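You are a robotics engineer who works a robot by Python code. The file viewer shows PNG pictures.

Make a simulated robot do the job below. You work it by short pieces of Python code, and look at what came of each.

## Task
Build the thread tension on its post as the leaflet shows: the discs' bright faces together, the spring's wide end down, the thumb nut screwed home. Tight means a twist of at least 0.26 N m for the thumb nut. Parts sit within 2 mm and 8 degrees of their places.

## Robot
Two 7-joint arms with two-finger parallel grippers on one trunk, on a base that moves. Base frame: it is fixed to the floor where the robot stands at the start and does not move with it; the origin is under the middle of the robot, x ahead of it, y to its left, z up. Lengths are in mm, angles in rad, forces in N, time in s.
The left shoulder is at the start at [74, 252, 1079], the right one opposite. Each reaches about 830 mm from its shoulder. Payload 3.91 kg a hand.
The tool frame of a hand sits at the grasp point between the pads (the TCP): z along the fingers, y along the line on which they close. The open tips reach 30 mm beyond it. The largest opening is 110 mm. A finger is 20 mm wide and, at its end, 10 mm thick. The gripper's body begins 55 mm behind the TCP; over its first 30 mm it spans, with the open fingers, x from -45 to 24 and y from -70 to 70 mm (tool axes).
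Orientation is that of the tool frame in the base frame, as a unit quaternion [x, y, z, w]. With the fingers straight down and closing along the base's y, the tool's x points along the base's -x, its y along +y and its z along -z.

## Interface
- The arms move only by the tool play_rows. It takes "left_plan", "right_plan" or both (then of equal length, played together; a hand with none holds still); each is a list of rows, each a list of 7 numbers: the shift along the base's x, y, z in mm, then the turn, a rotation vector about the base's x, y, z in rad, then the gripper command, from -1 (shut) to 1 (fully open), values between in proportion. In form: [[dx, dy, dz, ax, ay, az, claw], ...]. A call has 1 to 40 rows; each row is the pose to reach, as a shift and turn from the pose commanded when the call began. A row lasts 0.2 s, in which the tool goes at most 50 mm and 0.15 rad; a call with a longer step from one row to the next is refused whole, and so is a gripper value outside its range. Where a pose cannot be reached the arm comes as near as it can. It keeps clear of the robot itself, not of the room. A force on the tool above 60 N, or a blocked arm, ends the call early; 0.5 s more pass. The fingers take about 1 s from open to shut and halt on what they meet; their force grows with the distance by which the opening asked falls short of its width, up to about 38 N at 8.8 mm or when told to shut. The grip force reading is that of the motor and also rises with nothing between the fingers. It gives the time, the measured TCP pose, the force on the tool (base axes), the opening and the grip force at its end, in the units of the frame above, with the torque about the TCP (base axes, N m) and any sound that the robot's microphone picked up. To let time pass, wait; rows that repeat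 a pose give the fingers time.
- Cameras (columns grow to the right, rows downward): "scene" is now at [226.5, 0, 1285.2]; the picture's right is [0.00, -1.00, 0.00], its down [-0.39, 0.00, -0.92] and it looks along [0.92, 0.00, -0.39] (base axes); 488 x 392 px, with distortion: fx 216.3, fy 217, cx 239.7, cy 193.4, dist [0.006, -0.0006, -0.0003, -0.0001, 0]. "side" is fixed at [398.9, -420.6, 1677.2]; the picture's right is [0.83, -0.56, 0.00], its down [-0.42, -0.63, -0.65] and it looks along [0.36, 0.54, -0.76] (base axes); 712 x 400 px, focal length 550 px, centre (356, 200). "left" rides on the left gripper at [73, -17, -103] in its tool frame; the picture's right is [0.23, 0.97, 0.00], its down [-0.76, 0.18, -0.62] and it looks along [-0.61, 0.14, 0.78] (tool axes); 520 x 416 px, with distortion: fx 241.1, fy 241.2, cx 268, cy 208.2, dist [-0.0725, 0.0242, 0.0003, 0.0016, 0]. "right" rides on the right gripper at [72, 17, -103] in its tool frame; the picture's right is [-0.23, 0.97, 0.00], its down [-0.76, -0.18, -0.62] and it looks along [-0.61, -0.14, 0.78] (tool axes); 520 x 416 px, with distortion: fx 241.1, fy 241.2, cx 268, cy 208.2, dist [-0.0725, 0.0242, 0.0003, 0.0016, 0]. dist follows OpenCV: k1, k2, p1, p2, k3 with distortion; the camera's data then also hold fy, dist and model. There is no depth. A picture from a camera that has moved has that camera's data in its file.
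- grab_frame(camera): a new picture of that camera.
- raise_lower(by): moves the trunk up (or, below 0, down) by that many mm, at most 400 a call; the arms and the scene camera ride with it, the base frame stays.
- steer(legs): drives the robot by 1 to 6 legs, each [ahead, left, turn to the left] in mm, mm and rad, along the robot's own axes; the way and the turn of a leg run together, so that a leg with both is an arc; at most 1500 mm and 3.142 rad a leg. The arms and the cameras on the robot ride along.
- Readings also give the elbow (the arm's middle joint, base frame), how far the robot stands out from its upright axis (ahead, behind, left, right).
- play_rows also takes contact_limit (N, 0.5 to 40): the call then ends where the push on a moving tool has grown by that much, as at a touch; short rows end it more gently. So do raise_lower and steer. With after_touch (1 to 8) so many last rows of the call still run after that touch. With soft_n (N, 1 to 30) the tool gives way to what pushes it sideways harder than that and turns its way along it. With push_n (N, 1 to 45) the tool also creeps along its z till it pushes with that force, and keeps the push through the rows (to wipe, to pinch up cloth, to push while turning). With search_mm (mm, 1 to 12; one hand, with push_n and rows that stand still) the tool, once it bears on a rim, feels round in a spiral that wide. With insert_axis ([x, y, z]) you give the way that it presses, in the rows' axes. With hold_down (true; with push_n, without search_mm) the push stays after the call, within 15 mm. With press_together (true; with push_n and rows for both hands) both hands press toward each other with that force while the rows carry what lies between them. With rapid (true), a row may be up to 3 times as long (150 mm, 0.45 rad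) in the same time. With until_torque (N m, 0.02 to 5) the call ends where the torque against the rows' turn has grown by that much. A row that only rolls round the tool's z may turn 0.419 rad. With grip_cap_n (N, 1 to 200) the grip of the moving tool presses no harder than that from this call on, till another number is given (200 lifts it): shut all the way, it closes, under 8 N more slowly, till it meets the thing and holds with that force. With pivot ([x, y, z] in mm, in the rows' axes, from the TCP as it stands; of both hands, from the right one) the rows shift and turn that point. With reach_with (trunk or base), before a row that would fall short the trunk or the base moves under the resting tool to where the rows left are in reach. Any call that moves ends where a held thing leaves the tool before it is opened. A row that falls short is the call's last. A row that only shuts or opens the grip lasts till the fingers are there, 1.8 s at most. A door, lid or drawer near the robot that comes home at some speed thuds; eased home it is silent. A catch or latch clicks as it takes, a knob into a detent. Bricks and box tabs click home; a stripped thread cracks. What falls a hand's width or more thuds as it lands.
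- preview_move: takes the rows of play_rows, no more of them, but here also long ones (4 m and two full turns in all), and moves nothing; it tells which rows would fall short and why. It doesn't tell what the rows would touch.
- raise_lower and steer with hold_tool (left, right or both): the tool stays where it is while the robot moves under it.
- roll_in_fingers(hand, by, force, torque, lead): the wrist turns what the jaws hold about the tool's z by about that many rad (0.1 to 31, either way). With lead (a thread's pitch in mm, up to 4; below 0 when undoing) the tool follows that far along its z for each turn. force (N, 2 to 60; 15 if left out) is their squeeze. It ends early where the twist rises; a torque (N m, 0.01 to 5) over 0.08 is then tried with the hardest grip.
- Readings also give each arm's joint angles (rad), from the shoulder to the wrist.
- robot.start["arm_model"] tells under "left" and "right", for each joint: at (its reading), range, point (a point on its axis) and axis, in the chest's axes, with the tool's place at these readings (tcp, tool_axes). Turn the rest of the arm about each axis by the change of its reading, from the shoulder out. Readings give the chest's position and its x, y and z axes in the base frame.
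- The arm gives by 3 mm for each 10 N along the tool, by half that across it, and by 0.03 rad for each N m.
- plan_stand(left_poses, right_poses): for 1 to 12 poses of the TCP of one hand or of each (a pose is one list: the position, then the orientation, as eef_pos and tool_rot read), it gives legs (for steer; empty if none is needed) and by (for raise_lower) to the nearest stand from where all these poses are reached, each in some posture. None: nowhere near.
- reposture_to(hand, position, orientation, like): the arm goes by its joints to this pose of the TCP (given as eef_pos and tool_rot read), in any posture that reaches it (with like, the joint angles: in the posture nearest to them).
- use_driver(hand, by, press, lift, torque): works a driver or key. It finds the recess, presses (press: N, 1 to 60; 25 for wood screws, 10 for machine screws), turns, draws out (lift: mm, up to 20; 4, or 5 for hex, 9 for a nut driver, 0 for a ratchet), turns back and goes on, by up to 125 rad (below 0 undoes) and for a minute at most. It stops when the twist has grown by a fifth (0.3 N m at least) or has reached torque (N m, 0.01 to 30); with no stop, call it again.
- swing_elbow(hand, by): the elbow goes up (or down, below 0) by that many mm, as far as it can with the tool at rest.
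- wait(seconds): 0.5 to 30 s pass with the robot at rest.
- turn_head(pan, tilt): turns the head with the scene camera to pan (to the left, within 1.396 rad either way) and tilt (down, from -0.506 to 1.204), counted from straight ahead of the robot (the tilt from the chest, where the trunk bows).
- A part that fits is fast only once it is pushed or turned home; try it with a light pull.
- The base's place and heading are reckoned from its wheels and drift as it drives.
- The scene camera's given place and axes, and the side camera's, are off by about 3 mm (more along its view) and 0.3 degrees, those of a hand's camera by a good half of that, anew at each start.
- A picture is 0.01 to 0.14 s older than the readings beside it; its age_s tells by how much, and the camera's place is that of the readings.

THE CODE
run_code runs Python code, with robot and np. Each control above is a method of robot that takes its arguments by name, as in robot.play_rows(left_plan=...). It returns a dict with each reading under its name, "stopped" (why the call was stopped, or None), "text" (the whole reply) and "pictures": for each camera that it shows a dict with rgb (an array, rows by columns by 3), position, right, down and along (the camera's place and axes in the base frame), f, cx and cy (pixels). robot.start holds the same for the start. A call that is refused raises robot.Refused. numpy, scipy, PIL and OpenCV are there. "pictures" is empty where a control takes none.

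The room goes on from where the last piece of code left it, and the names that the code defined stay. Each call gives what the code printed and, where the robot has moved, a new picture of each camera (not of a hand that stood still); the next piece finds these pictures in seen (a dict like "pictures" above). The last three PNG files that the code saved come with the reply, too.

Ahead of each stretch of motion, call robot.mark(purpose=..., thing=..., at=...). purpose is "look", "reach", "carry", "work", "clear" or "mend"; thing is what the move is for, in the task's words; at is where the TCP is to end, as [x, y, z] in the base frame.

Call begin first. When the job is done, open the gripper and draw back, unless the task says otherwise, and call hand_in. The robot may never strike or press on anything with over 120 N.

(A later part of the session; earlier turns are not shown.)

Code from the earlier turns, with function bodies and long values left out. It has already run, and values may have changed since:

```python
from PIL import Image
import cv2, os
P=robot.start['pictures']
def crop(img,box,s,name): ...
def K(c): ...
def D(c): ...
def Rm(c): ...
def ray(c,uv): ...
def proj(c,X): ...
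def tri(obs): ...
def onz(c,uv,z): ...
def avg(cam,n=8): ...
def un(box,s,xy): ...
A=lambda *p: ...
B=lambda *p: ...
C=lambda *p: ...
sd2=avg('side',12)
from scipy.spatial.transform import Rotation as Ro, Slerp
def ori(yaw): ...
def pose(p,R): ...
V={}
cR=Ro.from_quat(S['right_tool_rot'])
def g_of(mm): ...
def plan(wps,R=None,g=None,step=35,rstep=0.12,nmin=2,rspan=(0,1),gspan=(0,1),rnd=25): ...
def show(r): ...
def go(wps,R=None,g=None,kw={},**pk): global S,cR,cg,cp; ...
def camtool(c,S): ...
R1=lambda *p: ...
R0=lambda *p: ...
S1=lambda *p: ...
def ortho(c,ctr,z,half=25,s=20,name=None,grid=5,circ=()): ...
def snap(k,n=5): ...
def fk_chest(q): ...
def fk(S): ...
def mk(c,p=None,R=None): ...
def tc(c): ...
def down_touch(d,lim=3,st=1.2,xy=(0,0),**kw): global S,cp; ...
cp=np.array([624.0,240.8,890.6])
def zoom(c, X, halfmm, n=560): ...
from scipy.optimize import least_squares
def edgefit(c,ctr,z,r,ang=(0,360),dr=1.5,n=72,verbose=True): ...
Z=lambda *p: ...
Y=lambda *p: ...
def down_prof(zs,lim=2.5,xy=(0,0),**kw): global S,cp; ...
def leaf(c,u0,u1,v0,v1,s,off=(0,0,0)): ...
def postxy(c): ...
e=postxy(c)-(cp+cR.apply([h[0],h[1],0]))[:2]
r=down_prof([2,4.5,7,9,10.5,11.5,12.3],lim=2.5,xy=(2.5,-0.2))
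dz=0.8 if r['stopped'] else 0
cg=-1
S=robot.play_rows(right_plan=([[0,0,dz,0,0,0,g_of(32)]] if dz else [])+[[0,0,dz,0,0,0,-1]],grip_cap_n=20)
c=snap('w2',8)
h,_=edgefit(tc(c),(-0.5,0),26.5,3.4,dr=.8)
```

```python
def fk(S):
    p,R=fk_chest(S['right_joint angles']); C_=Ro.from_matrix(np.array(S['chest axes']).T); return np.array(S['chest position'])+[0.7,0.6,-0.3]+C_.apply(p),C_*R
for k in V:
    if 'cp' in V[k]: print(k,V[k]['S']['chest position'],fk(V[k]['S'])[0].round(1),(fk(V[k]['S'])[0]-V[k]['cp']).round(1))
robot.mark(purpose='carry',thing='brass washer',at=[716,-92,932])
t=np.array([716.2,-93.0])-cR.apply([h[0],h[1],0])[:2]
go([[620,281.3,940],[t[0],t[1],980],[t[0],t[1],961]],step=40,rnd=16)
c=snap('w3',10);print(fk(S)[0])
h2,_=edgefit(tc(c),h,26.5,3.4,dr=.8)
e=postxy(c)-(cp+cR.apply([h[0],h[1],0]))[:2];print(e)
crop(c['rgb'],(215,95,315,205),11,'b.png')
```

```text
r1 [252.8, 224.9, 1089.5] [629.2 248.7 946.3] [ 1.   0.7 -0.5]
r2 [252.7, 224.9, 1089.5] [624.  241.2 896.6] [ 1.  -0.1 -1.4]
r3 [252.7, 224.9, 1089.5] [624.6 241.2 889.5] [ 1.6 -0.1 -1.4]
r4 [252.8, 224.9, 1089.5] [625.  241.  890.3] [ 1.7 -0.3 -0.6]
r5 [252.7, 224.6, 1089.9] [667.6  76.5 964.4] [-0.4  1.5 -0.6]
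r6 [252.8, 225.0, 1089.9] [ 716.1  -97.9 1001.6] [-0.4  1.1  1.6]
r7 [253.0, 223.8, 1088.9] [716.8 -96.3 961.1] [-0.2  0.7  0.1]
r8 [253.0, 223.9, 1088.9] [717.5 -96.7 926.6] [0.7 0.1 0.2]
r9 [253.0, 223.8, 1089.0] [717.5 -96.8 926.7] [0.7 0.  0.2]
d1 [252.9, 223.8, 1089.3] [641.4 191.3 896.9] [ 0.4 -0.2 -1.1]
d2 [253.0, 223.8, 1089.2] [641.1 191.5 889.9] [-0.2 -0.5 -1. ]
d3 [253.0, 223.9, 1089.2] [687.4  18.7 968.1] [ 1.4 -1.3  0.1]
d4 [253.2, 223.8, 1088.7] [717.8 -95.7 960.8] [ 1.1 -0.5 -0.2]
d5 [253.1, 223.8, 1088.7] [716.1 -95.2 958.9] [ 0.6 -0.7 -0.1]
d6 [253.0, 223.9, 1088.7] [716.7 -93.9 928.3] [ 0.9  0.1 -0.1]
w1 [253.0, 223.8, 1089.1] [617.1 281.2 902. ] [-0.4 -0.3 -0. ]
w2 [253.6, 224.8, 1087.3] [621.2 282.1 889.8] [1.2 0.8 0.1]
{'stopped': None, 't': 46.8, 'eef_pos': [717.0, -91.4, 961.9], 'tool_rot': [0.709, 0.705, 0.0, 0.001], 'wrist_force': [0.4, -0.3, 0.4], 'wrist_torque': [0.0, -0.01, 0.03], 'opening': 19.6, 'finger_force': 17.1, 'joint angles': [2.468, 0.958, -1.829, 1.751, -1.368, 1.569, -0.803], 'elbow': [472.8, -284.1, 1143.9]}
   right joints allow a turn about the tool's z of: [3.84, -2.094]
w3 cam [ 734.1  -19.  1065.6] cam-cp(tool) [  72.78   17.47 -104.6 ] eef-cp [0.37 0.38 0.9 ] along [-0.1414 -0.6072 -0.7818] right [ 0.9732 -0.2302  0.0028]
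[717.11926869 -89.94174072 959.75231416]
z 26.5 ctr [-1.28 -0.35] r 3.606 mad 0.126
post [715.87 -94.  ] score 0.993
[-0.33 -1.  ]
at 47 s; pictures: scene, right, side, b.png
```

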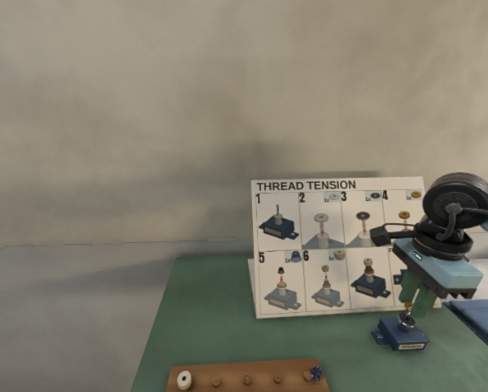

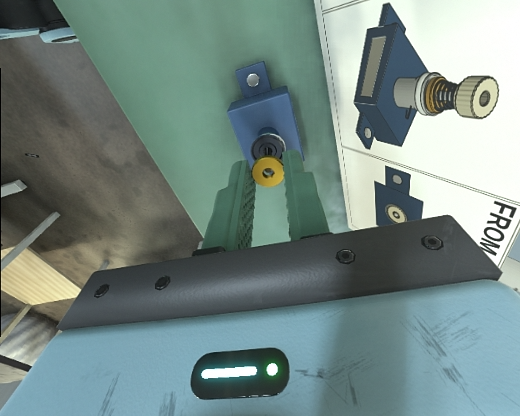

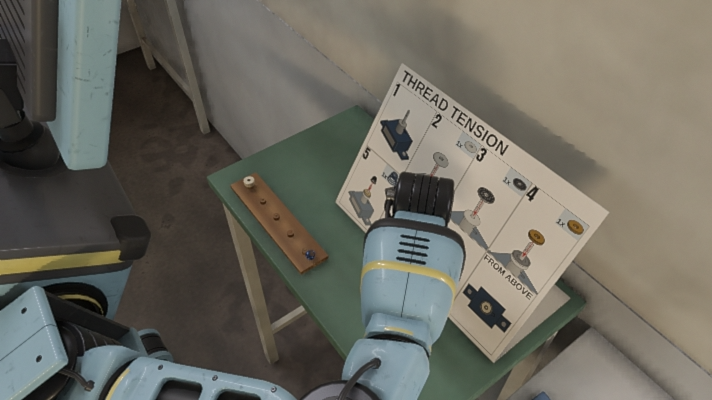

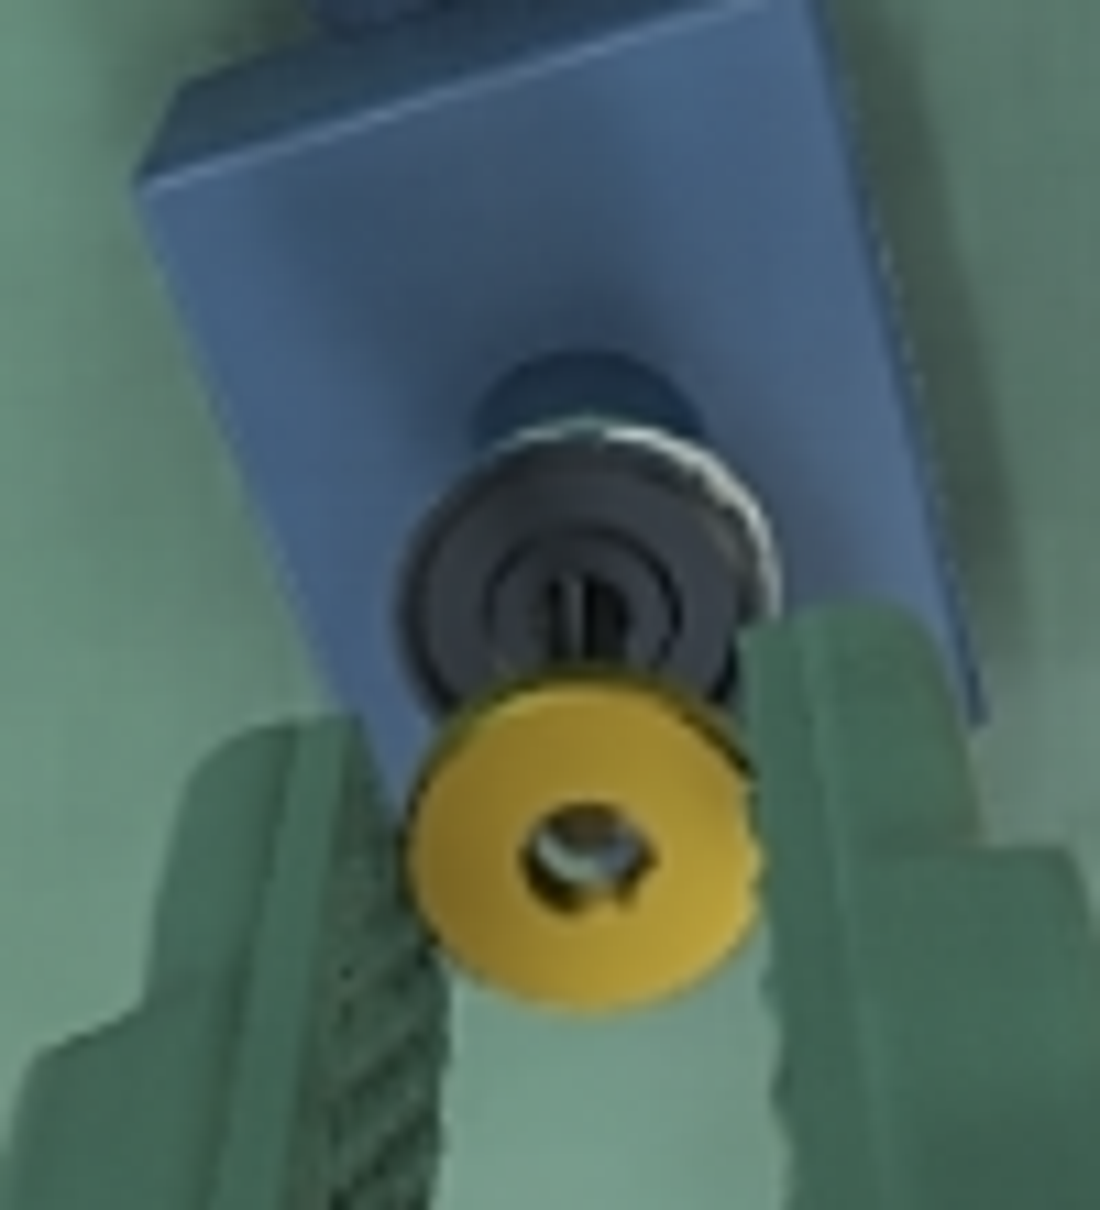

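```python
down_prof([0.5,1.2]+list(np.arange(2,11,1.0))+list(np.arange(12.5,26,2.5))+list(np.arange(26,34.1,1)),lim=2.5,xy=(-0.4,-0.8))
c=snap('w4',6)
crop(c['rgb'],(215,95,315,205),11,'b.png')
```

```text
{'stopped': "stopped in row 23 (right hand): the force on the tool changed by as much as was asked; the commanded pose now lies on the row's line, as far along as the tool got", 't': 51.8, 'eef_pos': [716.3, -92.0, 933.3], 'tool_rot': [0.709, 0.705, 0.0, 0.001], 'wrist_force': [0.0, -0.4, 0.5], 'wrist_torque': [0.0, -0.01, 0.0], 'opening': 19.6, 'finger_force': 17.0, 'joint angles': [2.416, 0.972, -1.84, 1.77, -1.412, 1.518, -0.794], 'elbow': [477.0, -283.9, 1131.8]}
   right joints allow a turn about the tool's z of: [3.84, -2.094]
   stopped in row 23 (right hand): the force on the tool changed by as much as was asked; the commanded pose now lies on the row's line, as far along as the tool got
fk moved [ -0.33  -2.05 -28.25] fk [716.79 -91.99 931.5 ]
cp [716.23 -92.58 932.75]
w4 cam [ 733.4  -20.1 1035.7] cam-cp(tool) [  72.48   17.17 -102.95] eef-cp [0.07 0.58 0.55] along [-0.143  -0.6064 -0.7823] right [ 9.732e-01 -2.299e-01  4.000e-04]
at 52 s; pictures: scene, right, side, b.png
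```

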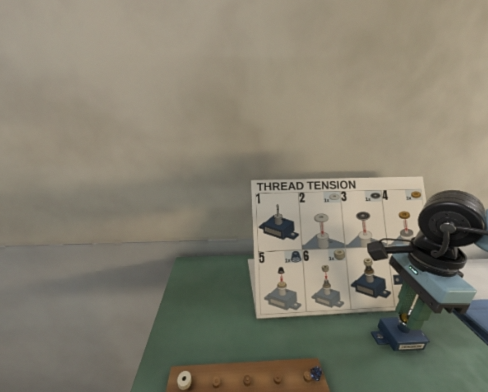

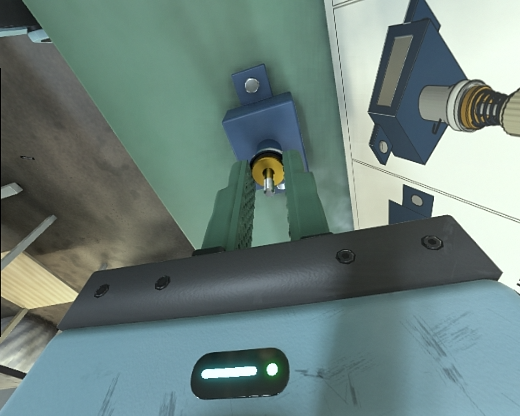

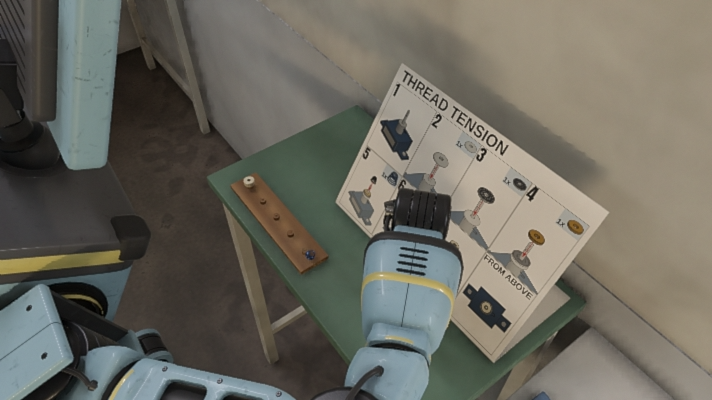

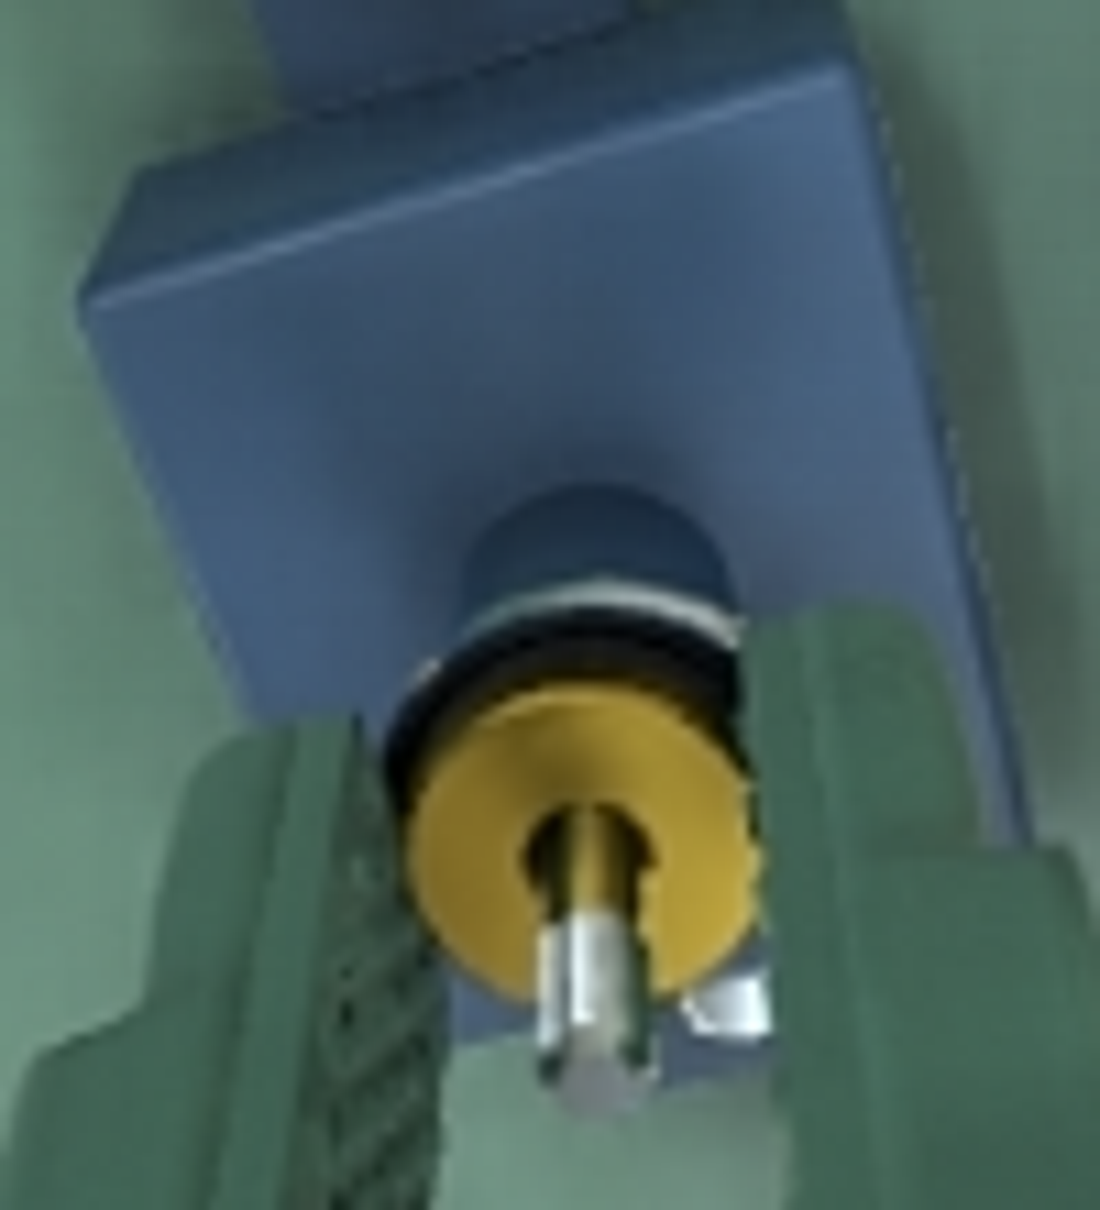

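```python
ca,cb=mk(V['r5']),mk(V['d3'])
Image.fromarray(np.hstack([ortho(c,(643,100),860,half=40,s=10,grid=10) for c in(ca,cb)])).save('a.png')
for c in(ca,cb): edgefit(c,(640,112),866.5,6.3,ang=(100,220),dr=2)
print(proj(ca,[643,96,870]),proj(cb,[643,96,870]))
def box(c,X,r): 
    u=proj(c,X)[0].round().astype(int);return (u[0]-r,u[1]-r,u[0]+r,u[1]+r)
ba,bb=box(ca,[643,100,868],26),box(cb,[643,100,868],26);print(ba,bb)
crop(ca['rgb'],ba,20,'b.png');crop(cb['rgb'],bb,20,'c.png')
```

```text
z 866.5 ctr [639.97 110.2 ] r 6.014 mad 0.056
z 866.5 ctr [639.96 112.46] r 6.224 mad 0.057
[[231.76200445 112.45397993]] [[184.00291994  41.08304878]]
(np.int64(205), np.int64(81), np.int64(257), np.int64(133)) (np.int64(156), np.int64(8), np.int64(208), np.int64(60))
at 52 s; pictures: a.png, b.png, c.png
```

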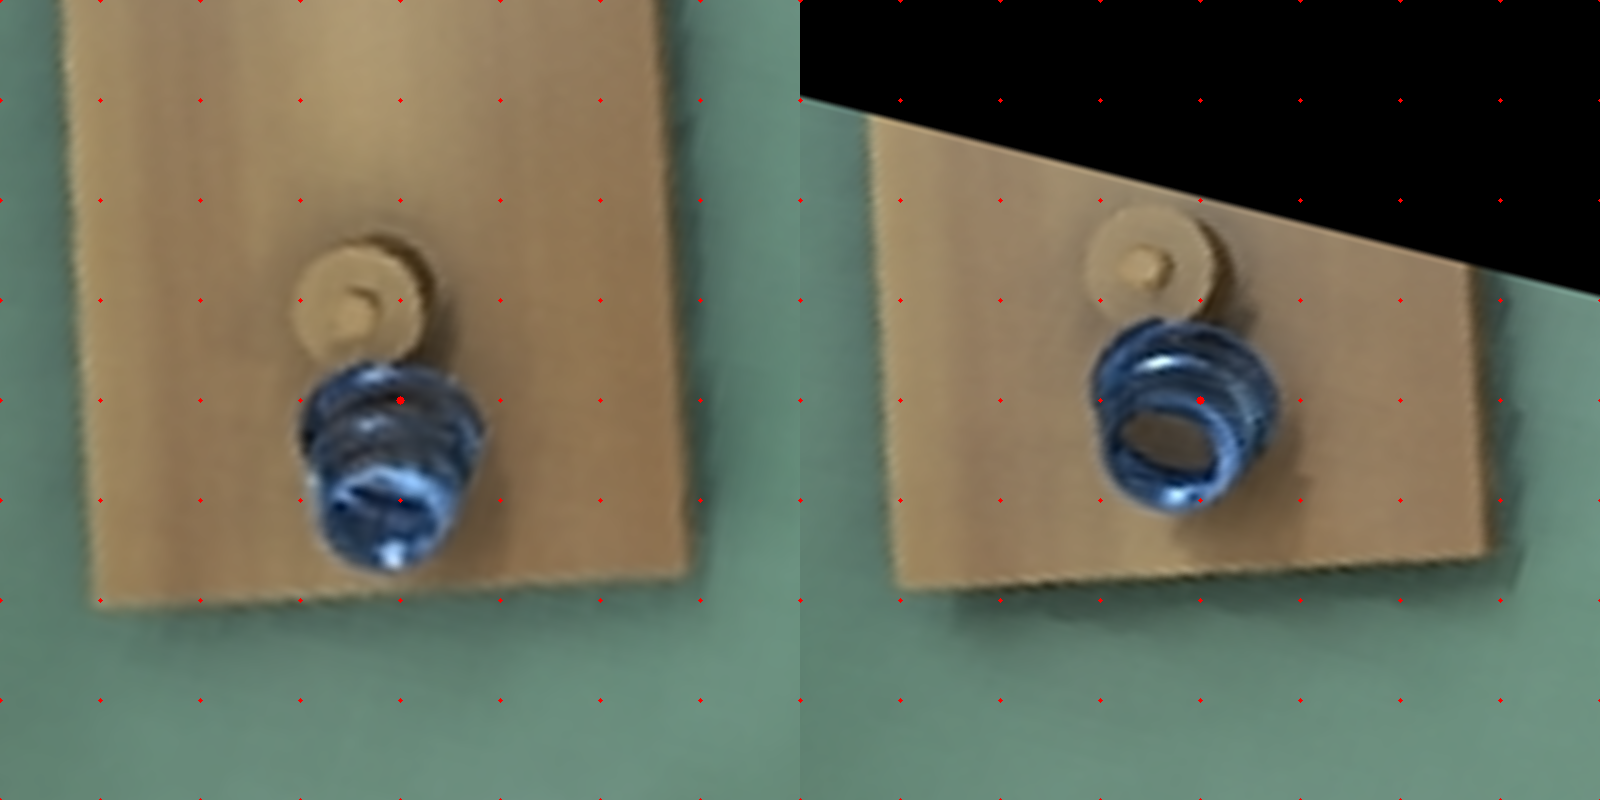

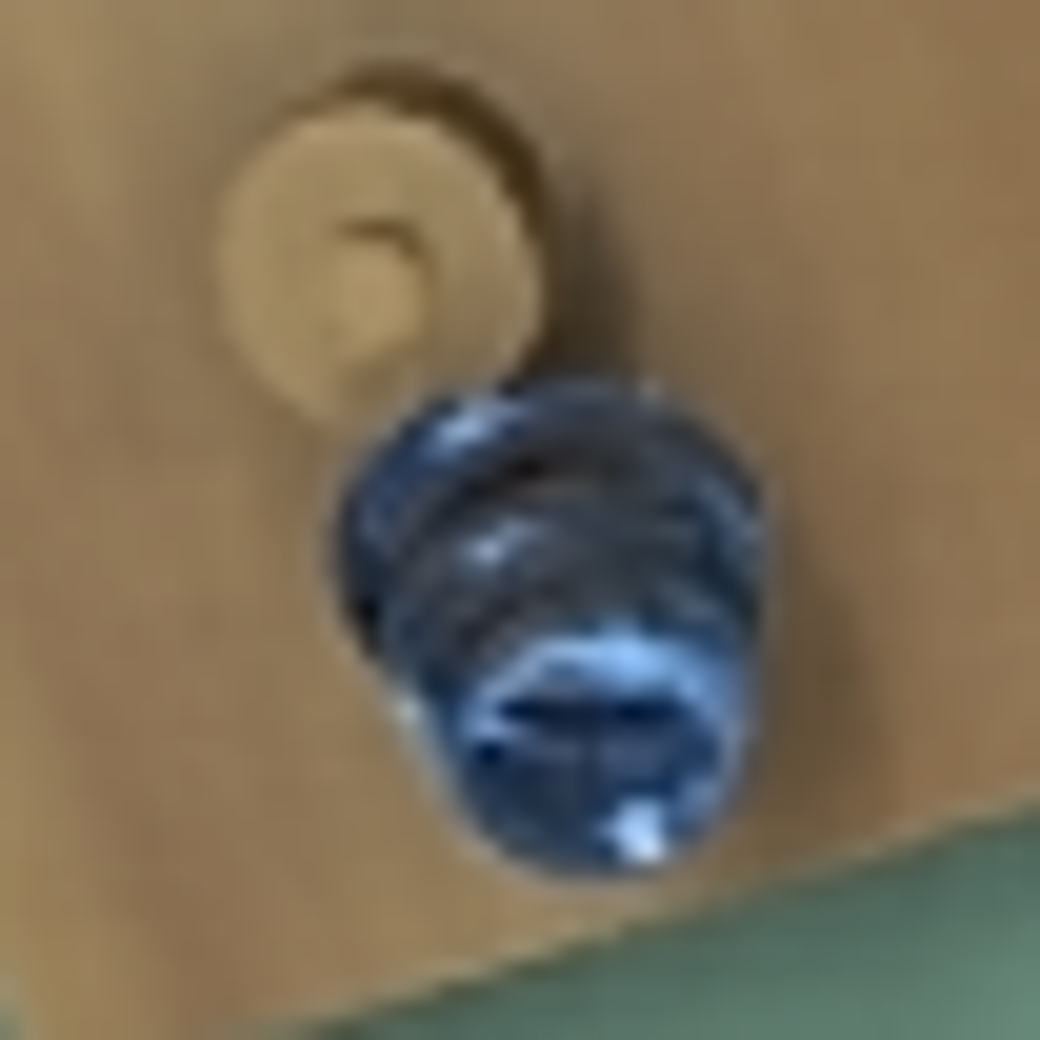

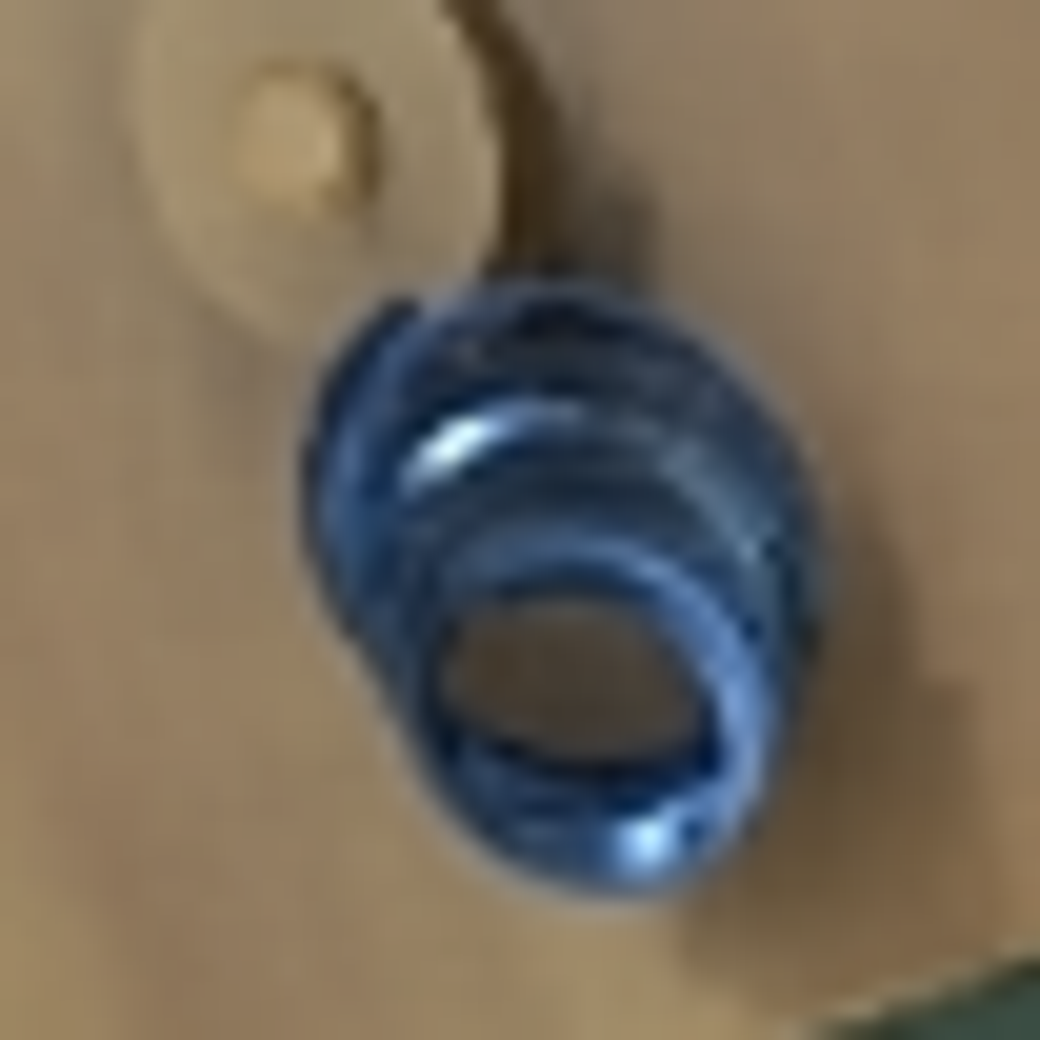

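```python
ca2=dict(ca,position=ca['position']+[0.1,2.1,0])
def frame(n):
    n=n/np.linalg.norm(n);a=np.cross([0,1,0],n);a/=np.linalg.norm(a);return n,a,np.cross(n,a)
def circ(c0,n,r,m=180):
    n,a,b=frame(n);t=np.linspace(0,2*np.pi,m);return c0+r*(np.cos(t)[:,None]*a+np.sin(t)[:,None]*b)
def cres(c,uvs,c0,n,r):
    out=[]
    for uv in uvs:
        o,d=ray(c,uv);X=o+d*((c0-o)@n)/(d@n);out.append(np.linalg.norm(X-c0)-r)
    return out
ua=lambda L:[un(ba,20,p) for p in L];ub=lambda L:[un(bb,20,p) for p in L]
OB=[(ca2,0,ua([(330,545),(350,475),(400,425),(470,392),(580,377),(680,405),(740,460),(766,530),(757,620),(350,625)])),
(ca2,1,ua([(445,740),(470,825),(530,872),(610,882),(690,850),(740,775),(748,715),(700,650),(610,625),(520,650),(465,695)])),
(cb,0,ub([(303,470),(325,375),(385,303),(470,288),(560,282),(660,308),(750,385),(805,480),(822,580),(810,660),(320,570)])),
(cb,1,ub([(405,660),(425,770),(490,855),(600,895),(700,872),(765,790),(775,700),(735,610),(650,545),(560,525),(470,545),(420,600)]))]
def unp(q):
    n=np.array([q[3],q[4],1.]);n/=np.linalg.norm(n);return q[:3],n,q[5],q[6],q[7]
def res(q):
    c0,n,H,rb,rt=unp(q);o=[]
    for c,k,u in OB:o+=cres(c,u,c0+k*H*n,n,rt if k else rb)
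    o.append(0.5*(c0[2]-rb*np.hypot(n[0],n[1])-860.6))
    return o
f=least_squares(res,[643,99,864,0.1,-0.4,15,8.7,6]);c0,n,H,rb,rt=unp(f.x)
print(c0,n,np.degrees(np.arccos(n[2])),np.degrees(np.arctan2(n[1],n[0])),H,rb,rt,np.std(f.fun),np.sqrt(np.diag(np.linalg.inv(f.jac.T@f.jac)))*np.std(f.fun))
def overlay(c,curves,X,r=26,s=14):
    bx=box(c,X,r);im=np.array(Image.fromarray(c['rgb']).crop(bx).resize((2*r*s,2*r*s),Image.BICUBIC))
    for cv in curves:
        uv=(proj(c,cv)+.5-bx[:2])*s;cv2.polylines(im,[uv.round().astype(np.int32)],False,(255,0,0),1)
    return im
cur=[circ(c0,n,rb),circ(c0+H*n,n,rt),circ(np.array([640,112.4,866.5]),np.array([0,0,1.]),6.2)]
L0=dict(P['left'],position=P['left']['position']+[-5,-5,0]);sdx=dict(sd2,position=sd2['position']+[-5.5,-5,4])
Image.fromarray(np.vstack([np.hstack([overlay(ca2,cur,c0,24,12),overlay(cb,cur,c0,24,12)]),np.hstack([overlay(L0,cur,c0,16,18),overlay(sdx,cur,c0,16,18)])])).save('a.png')
```

```text
[642.94747469  99.42357259 864.51194341] [ 0.15389881 -0.39971358  0.90362836] 25.3608249443511 -68.942160984868 12.127929046017236 8.92897136600075 6.112292171072156 0.20388639384946391 [0.0951161  0.1049246  0.25723244 0.00901715 0.01972555 0.2715661
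 0.06011298 0.05694704]
at 52 s; pictures: a.png
```

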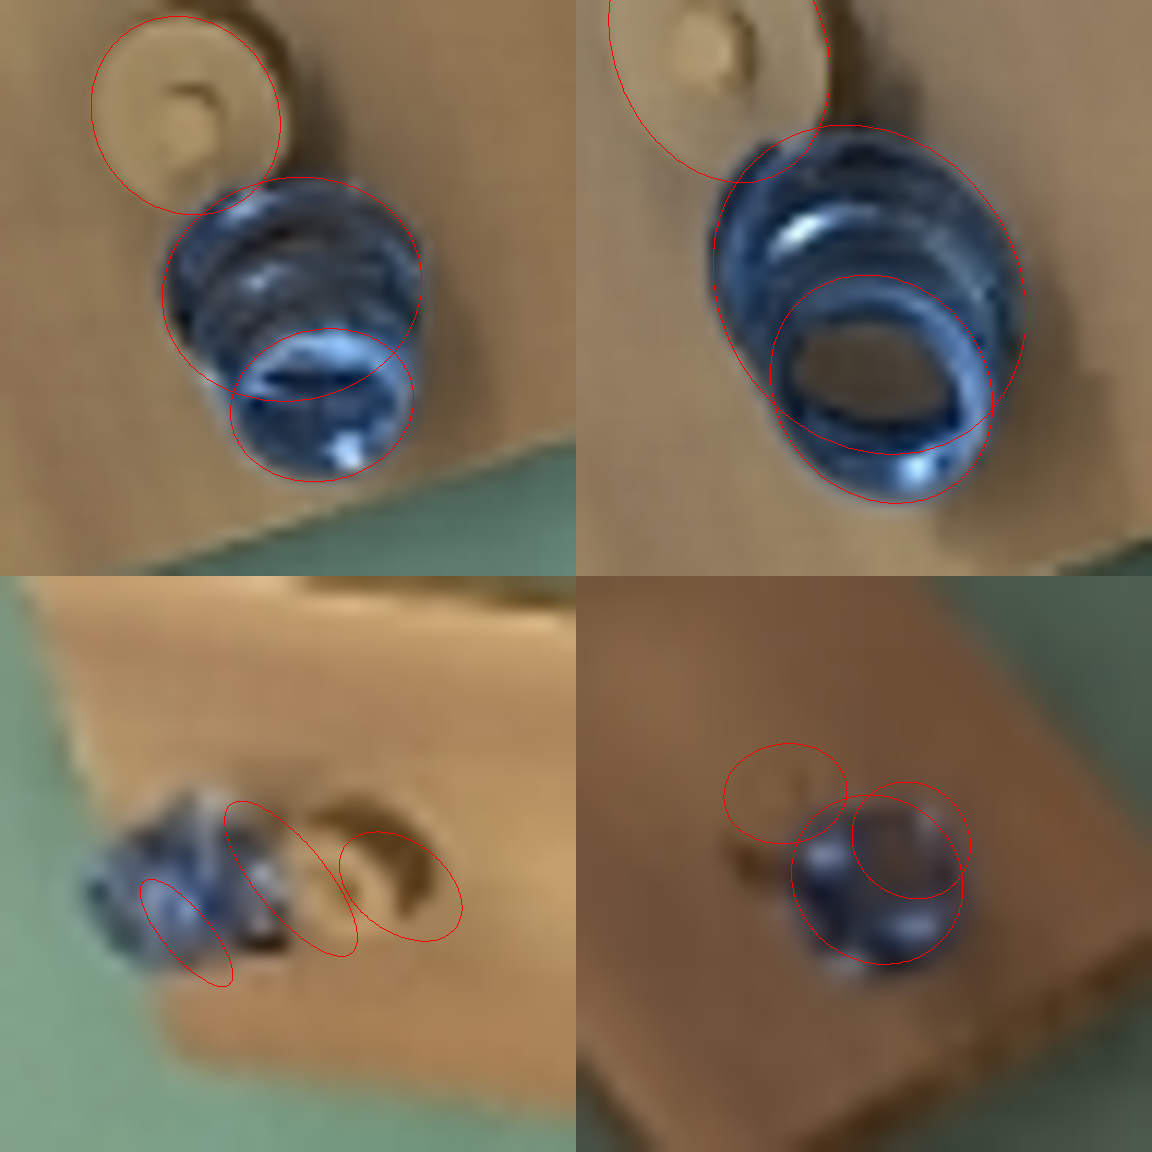

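```python
az=np.radians(-71);tl=np.radians(25);ns=np.array([np.sin(tl)*np.cos(az),np.sin(tl)*np.sin(az),np.cos(tl)])
ax=np.cross([0,0,1],ns);ax/=np.linalg.norm(ax)
Rs=Ro.from_rotvec(ax*tl)*ori(-71);print(Rs.as_matrix().round(3))
G=c0-Rs.apply([-2,0,29.3]);print(G)
rows,_,_,_=plan([[cp[0],cp[1],985],G+ns*65,G+ns*24],Rs,g_of(30),step=35,rnd=20,rspan=(0.25,0.8))
pv=robot.preview_move(right_plan=rows)['text'];print(pv)
if 'every row' in pv:
    robot.mark(purpose='clear',thing='brass washer',at=cp.tolist())
    cg=g_of(30);S=robot.play_rows(right_plan=[[0,0,0,0,0,0,cg]])
    robot.mark(purpose='reach',thing='spring',at=G.tolist())
    go([[cp[0],cp[1],985],G+ns*65,G+ns*24],Rs,g_of(30),step=35,rnd=20,rspan=(0.25,0.8))
    c=snap('s1',12);print(fk(S)[0])
    m=mk(c);bc=box(m,c0,30);print(bc);crop(c['rgb'],bc,18,'b.png')
    Image.fromarray(overlay(m,cur+[np.array([[609.8,130,860],[612.7,81,860],[672,84.6,860],[669.5,130,860]])],c0,60,9)).save('a.png')
```

```text
[[-0.295  0.946 -0.138]
 [ 0.857  0.326  0.4  ]
 [ 0.423 -0.    -0.906]]
[646.38876247  89.42934718 891.9119981 ]
every row is in reach
{'stopped': None, 't': 54.5, 'eef_pos': [648.5, 79.8, 913.0], 'tool_rot': [0.568, 0.794, 0.127, -0.176], 'wrist_force': [-0.7, 0.3, 0.0], 'wrist_torque': [-0.01, 0.03, 0.03], 'opening': 30.0, 'finger_force': 0.2, 'joint angles': [2.241, 0.848, -1.705, 1.965, -1.182, 1.203, -0.864], 'elbow': [513.1, -258.5, 1104.1]}
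   right joints allow a turn about the tool's z of: [4.363, -2.094]
s1 cam [ 658.6  106.4 1038.7] cam-cp(tool) [  72.97   17.07 -103.93] eef-cp [-1.19 -0.04 -0.66] along [-0.0631 -0.2518 -0.9657] right [ 0.9881  0.1207 -0.0961]
[649.7326586   81.17175748 912.85889323]
(np.int64(238), np.int64(124), np.int64(298), np.int64(184))
at 55 s; pictures: scene, right, side, b.png, a.png
```

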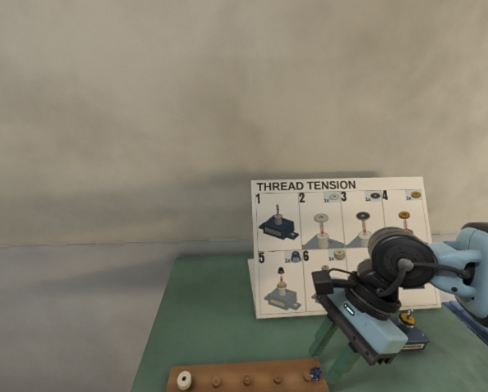

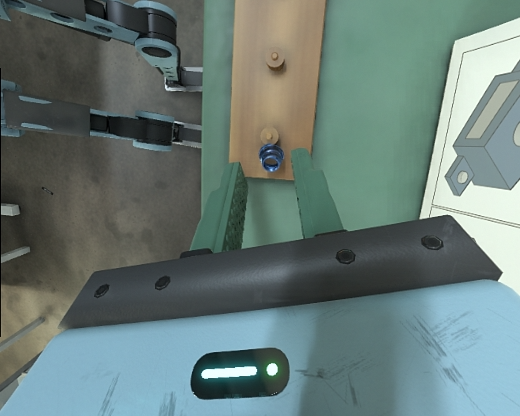

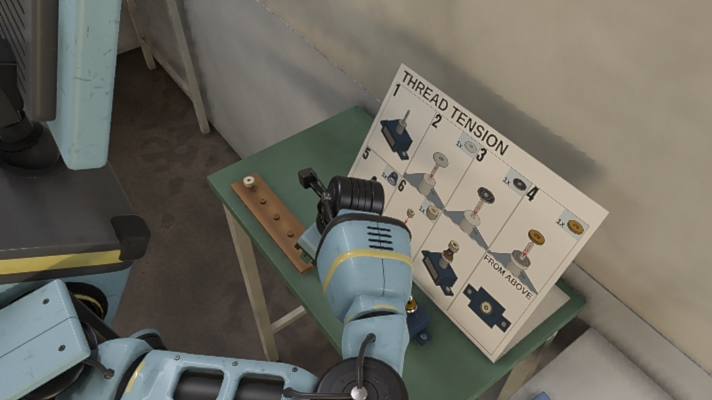

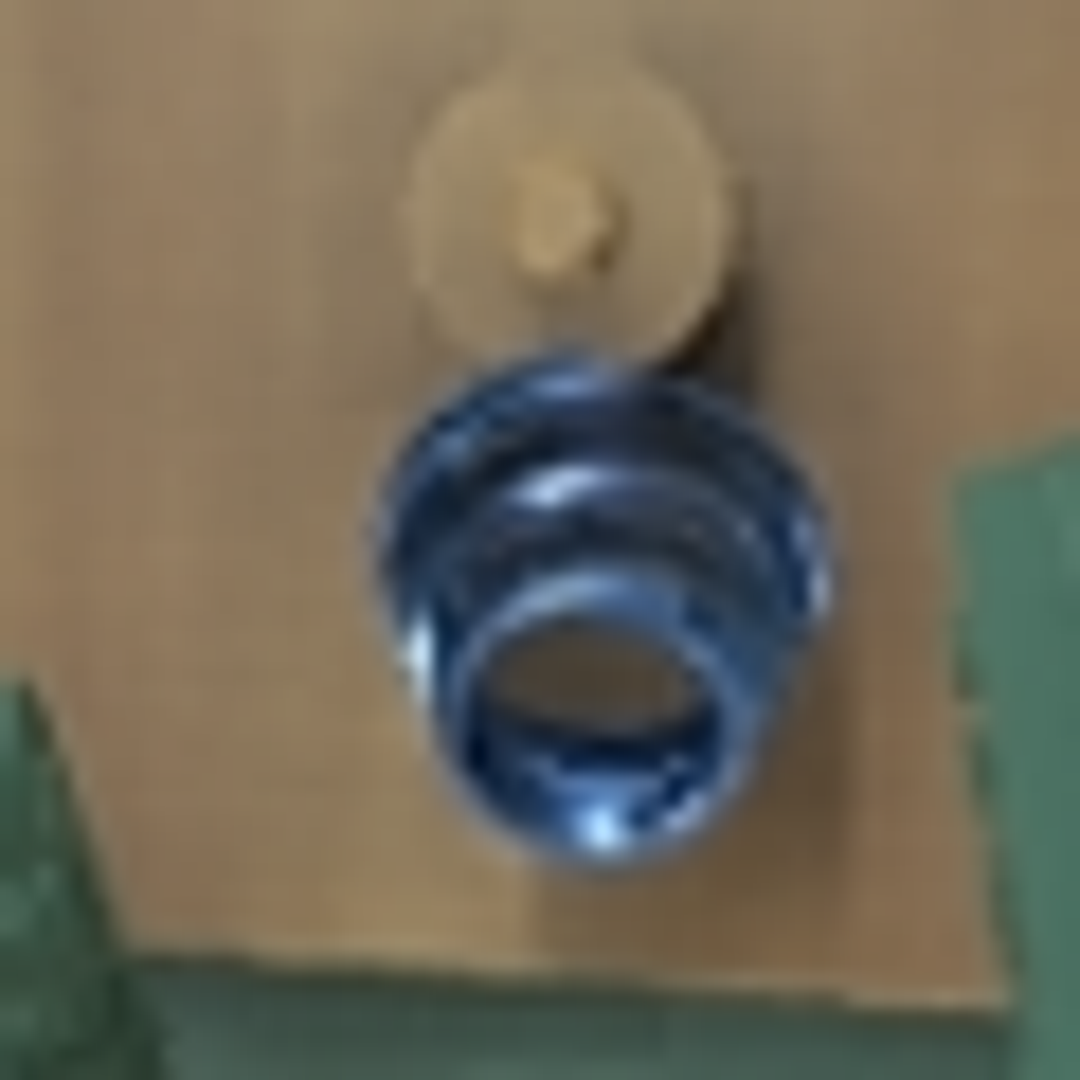

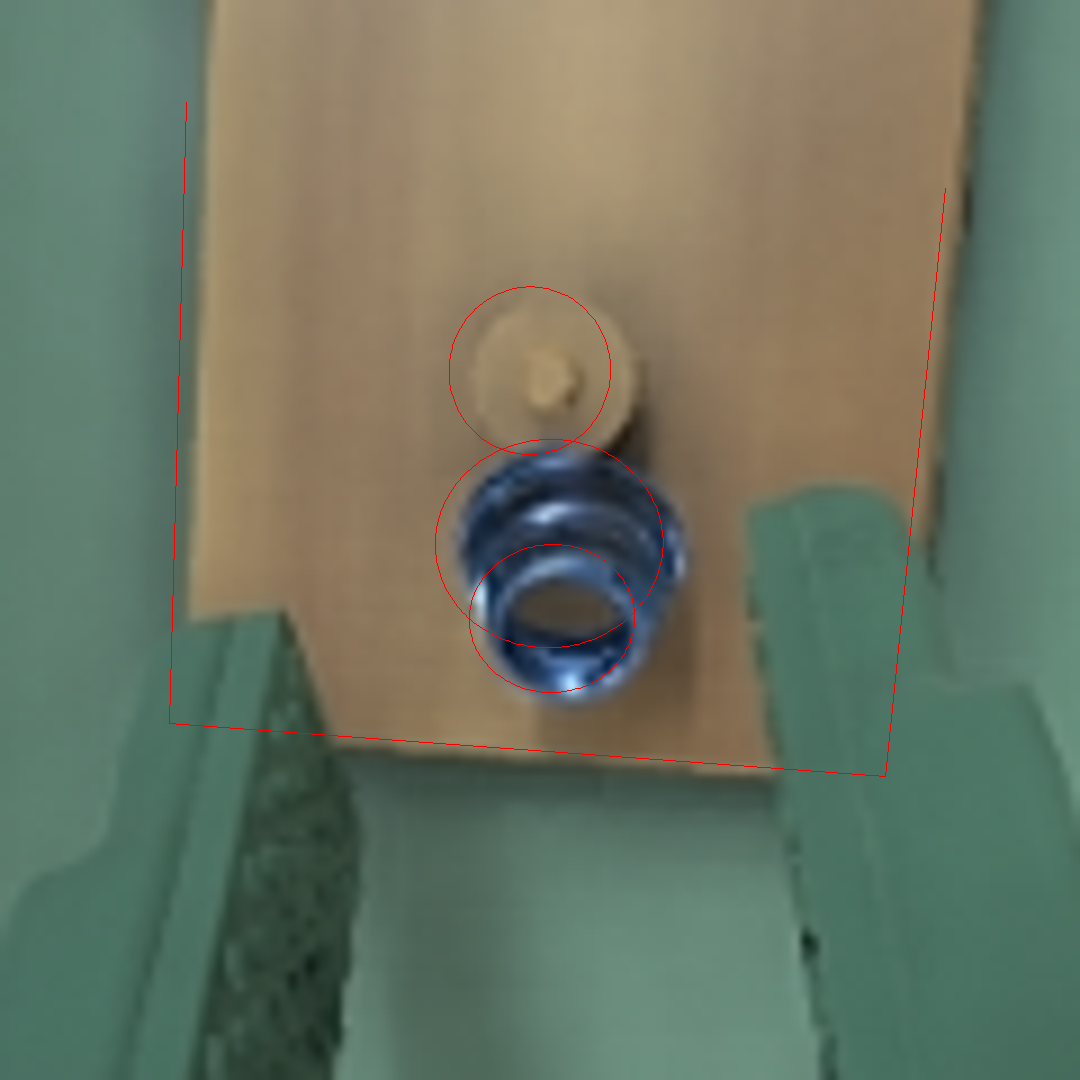

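```python
uc=lambda L:[un(bc,18,p) for p in L]
O3=[(0,uc([(372,550),(395,470),(450,400),(520,362),(600,358),(700,388),(780,445),(825,520),(830,600),(385,610)])),(1,uc([(440,720),(460,800),(530,855),(610,868),(700,835),(748,770),(752,690),(700,610),(610,570),(520,588),(460,650)]))]
def res2(q):
    c0,n,H,rb,rt=unp(q);o=res(q[:8]);d=np.array([q[8],q[9],0])
    for k,u in O3:o+=cres(m,u,c0+d+k*H*n,n,rt if k else rb)
    return o
f=least_squares(res2,[*f.x[:8],1.8,-.4]);c0,n,H,rb,rt=unp(f.x);print(f.x.round(2),np.degrees(np.arccos(n[2])),np.degrees(np.arctan2(n[1],n[0])),Rs.inv().apply(-n))
c0n=c0+[f.x[8],f.x[9],0]
G=c0n-Rs.apply([-2,-0.1,29.3]);print(G)
def along(G,ds,axis,lim=2.5):
    global cp,S
    rows=[[*(G+axis*d-cp),0,0,0,cg] for d in ds];f0=fk(S)[0]
    S=robot.play_rows(right_plan=[[float(x) for x in r] for r in rows],contact_limit=lim);show(S)
    df=fk(S)[0]-f0;print('fk moved',df.round(2),'asked',np.round(rows[-1][:3],2))
    cp=G+axis*(((cp+df-G)@axis) if S['stopped'] else ds[-1]);print(cp)
along(G,[20,16,12,8.5,5.5,3.5,2,1,0],ns)
c=snap('s2',12);m=mk(c)
cur=[circ(c0n,n,rb),circ(c0n+H*n,n,rt)]
Image.fromarray(overlay(m,cur,c0n,50,11)).save('a.png')
V['sc4']=avg('scene',8);crop(V['sc4']['rgb'],(290,340,350,392),18,'b.png')
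```

```text
[ 6.4305e+02  9.9520e+01  8.6456e+02  1.6000e-01 -4.6000e-01  1.2060e+01
  8.9200e+00  6.1100e+00  1.5500e+00 -6.4000e-01] 25.82241435166633 -71.28413957136326 [0.01434849 0.00216012 0.99989472]
[648.13526826  88.91541157 891.96444603]
{'stopped': None, 't': 56.7, 'eef_pos': [648.1, 87.7, 891.3], 'tool_rot': [0.568, 0.794, 0.127, -0.176], 'wrist_force': [-0.2, -0.8, -0.3], 'wrist_torque': [-0.02, -0.02, 0.01], 'opening': 30.0, 'finger_force': 0.1, 'joint angles': [2.201, 0.826, -1.721, 1.967, -1.229, 1.161, -0.848], 'elbow': [515.4, -251.6, 1094.4]}
   right joints allow a turn about the tool's z of: [4.363, -2.094]
fk moved [ -1.13   8.66 -21.48] asked [ -1.56   9.08 -21.7 ]
[648.13526826  88.91541157 891.96444603]
s2 cam [ 657.4  115.5 1016.1] cam-cp(tool) [  72.51   17.42 -103.16] eef-cp [-0.04 -1.22 -0.66] along [-0.0631 -0.252  -0.9657] right [ 0.9884  0.1183 -0.0955]
at 57 s; pictures: scene, right, side, a.png, b.png
```

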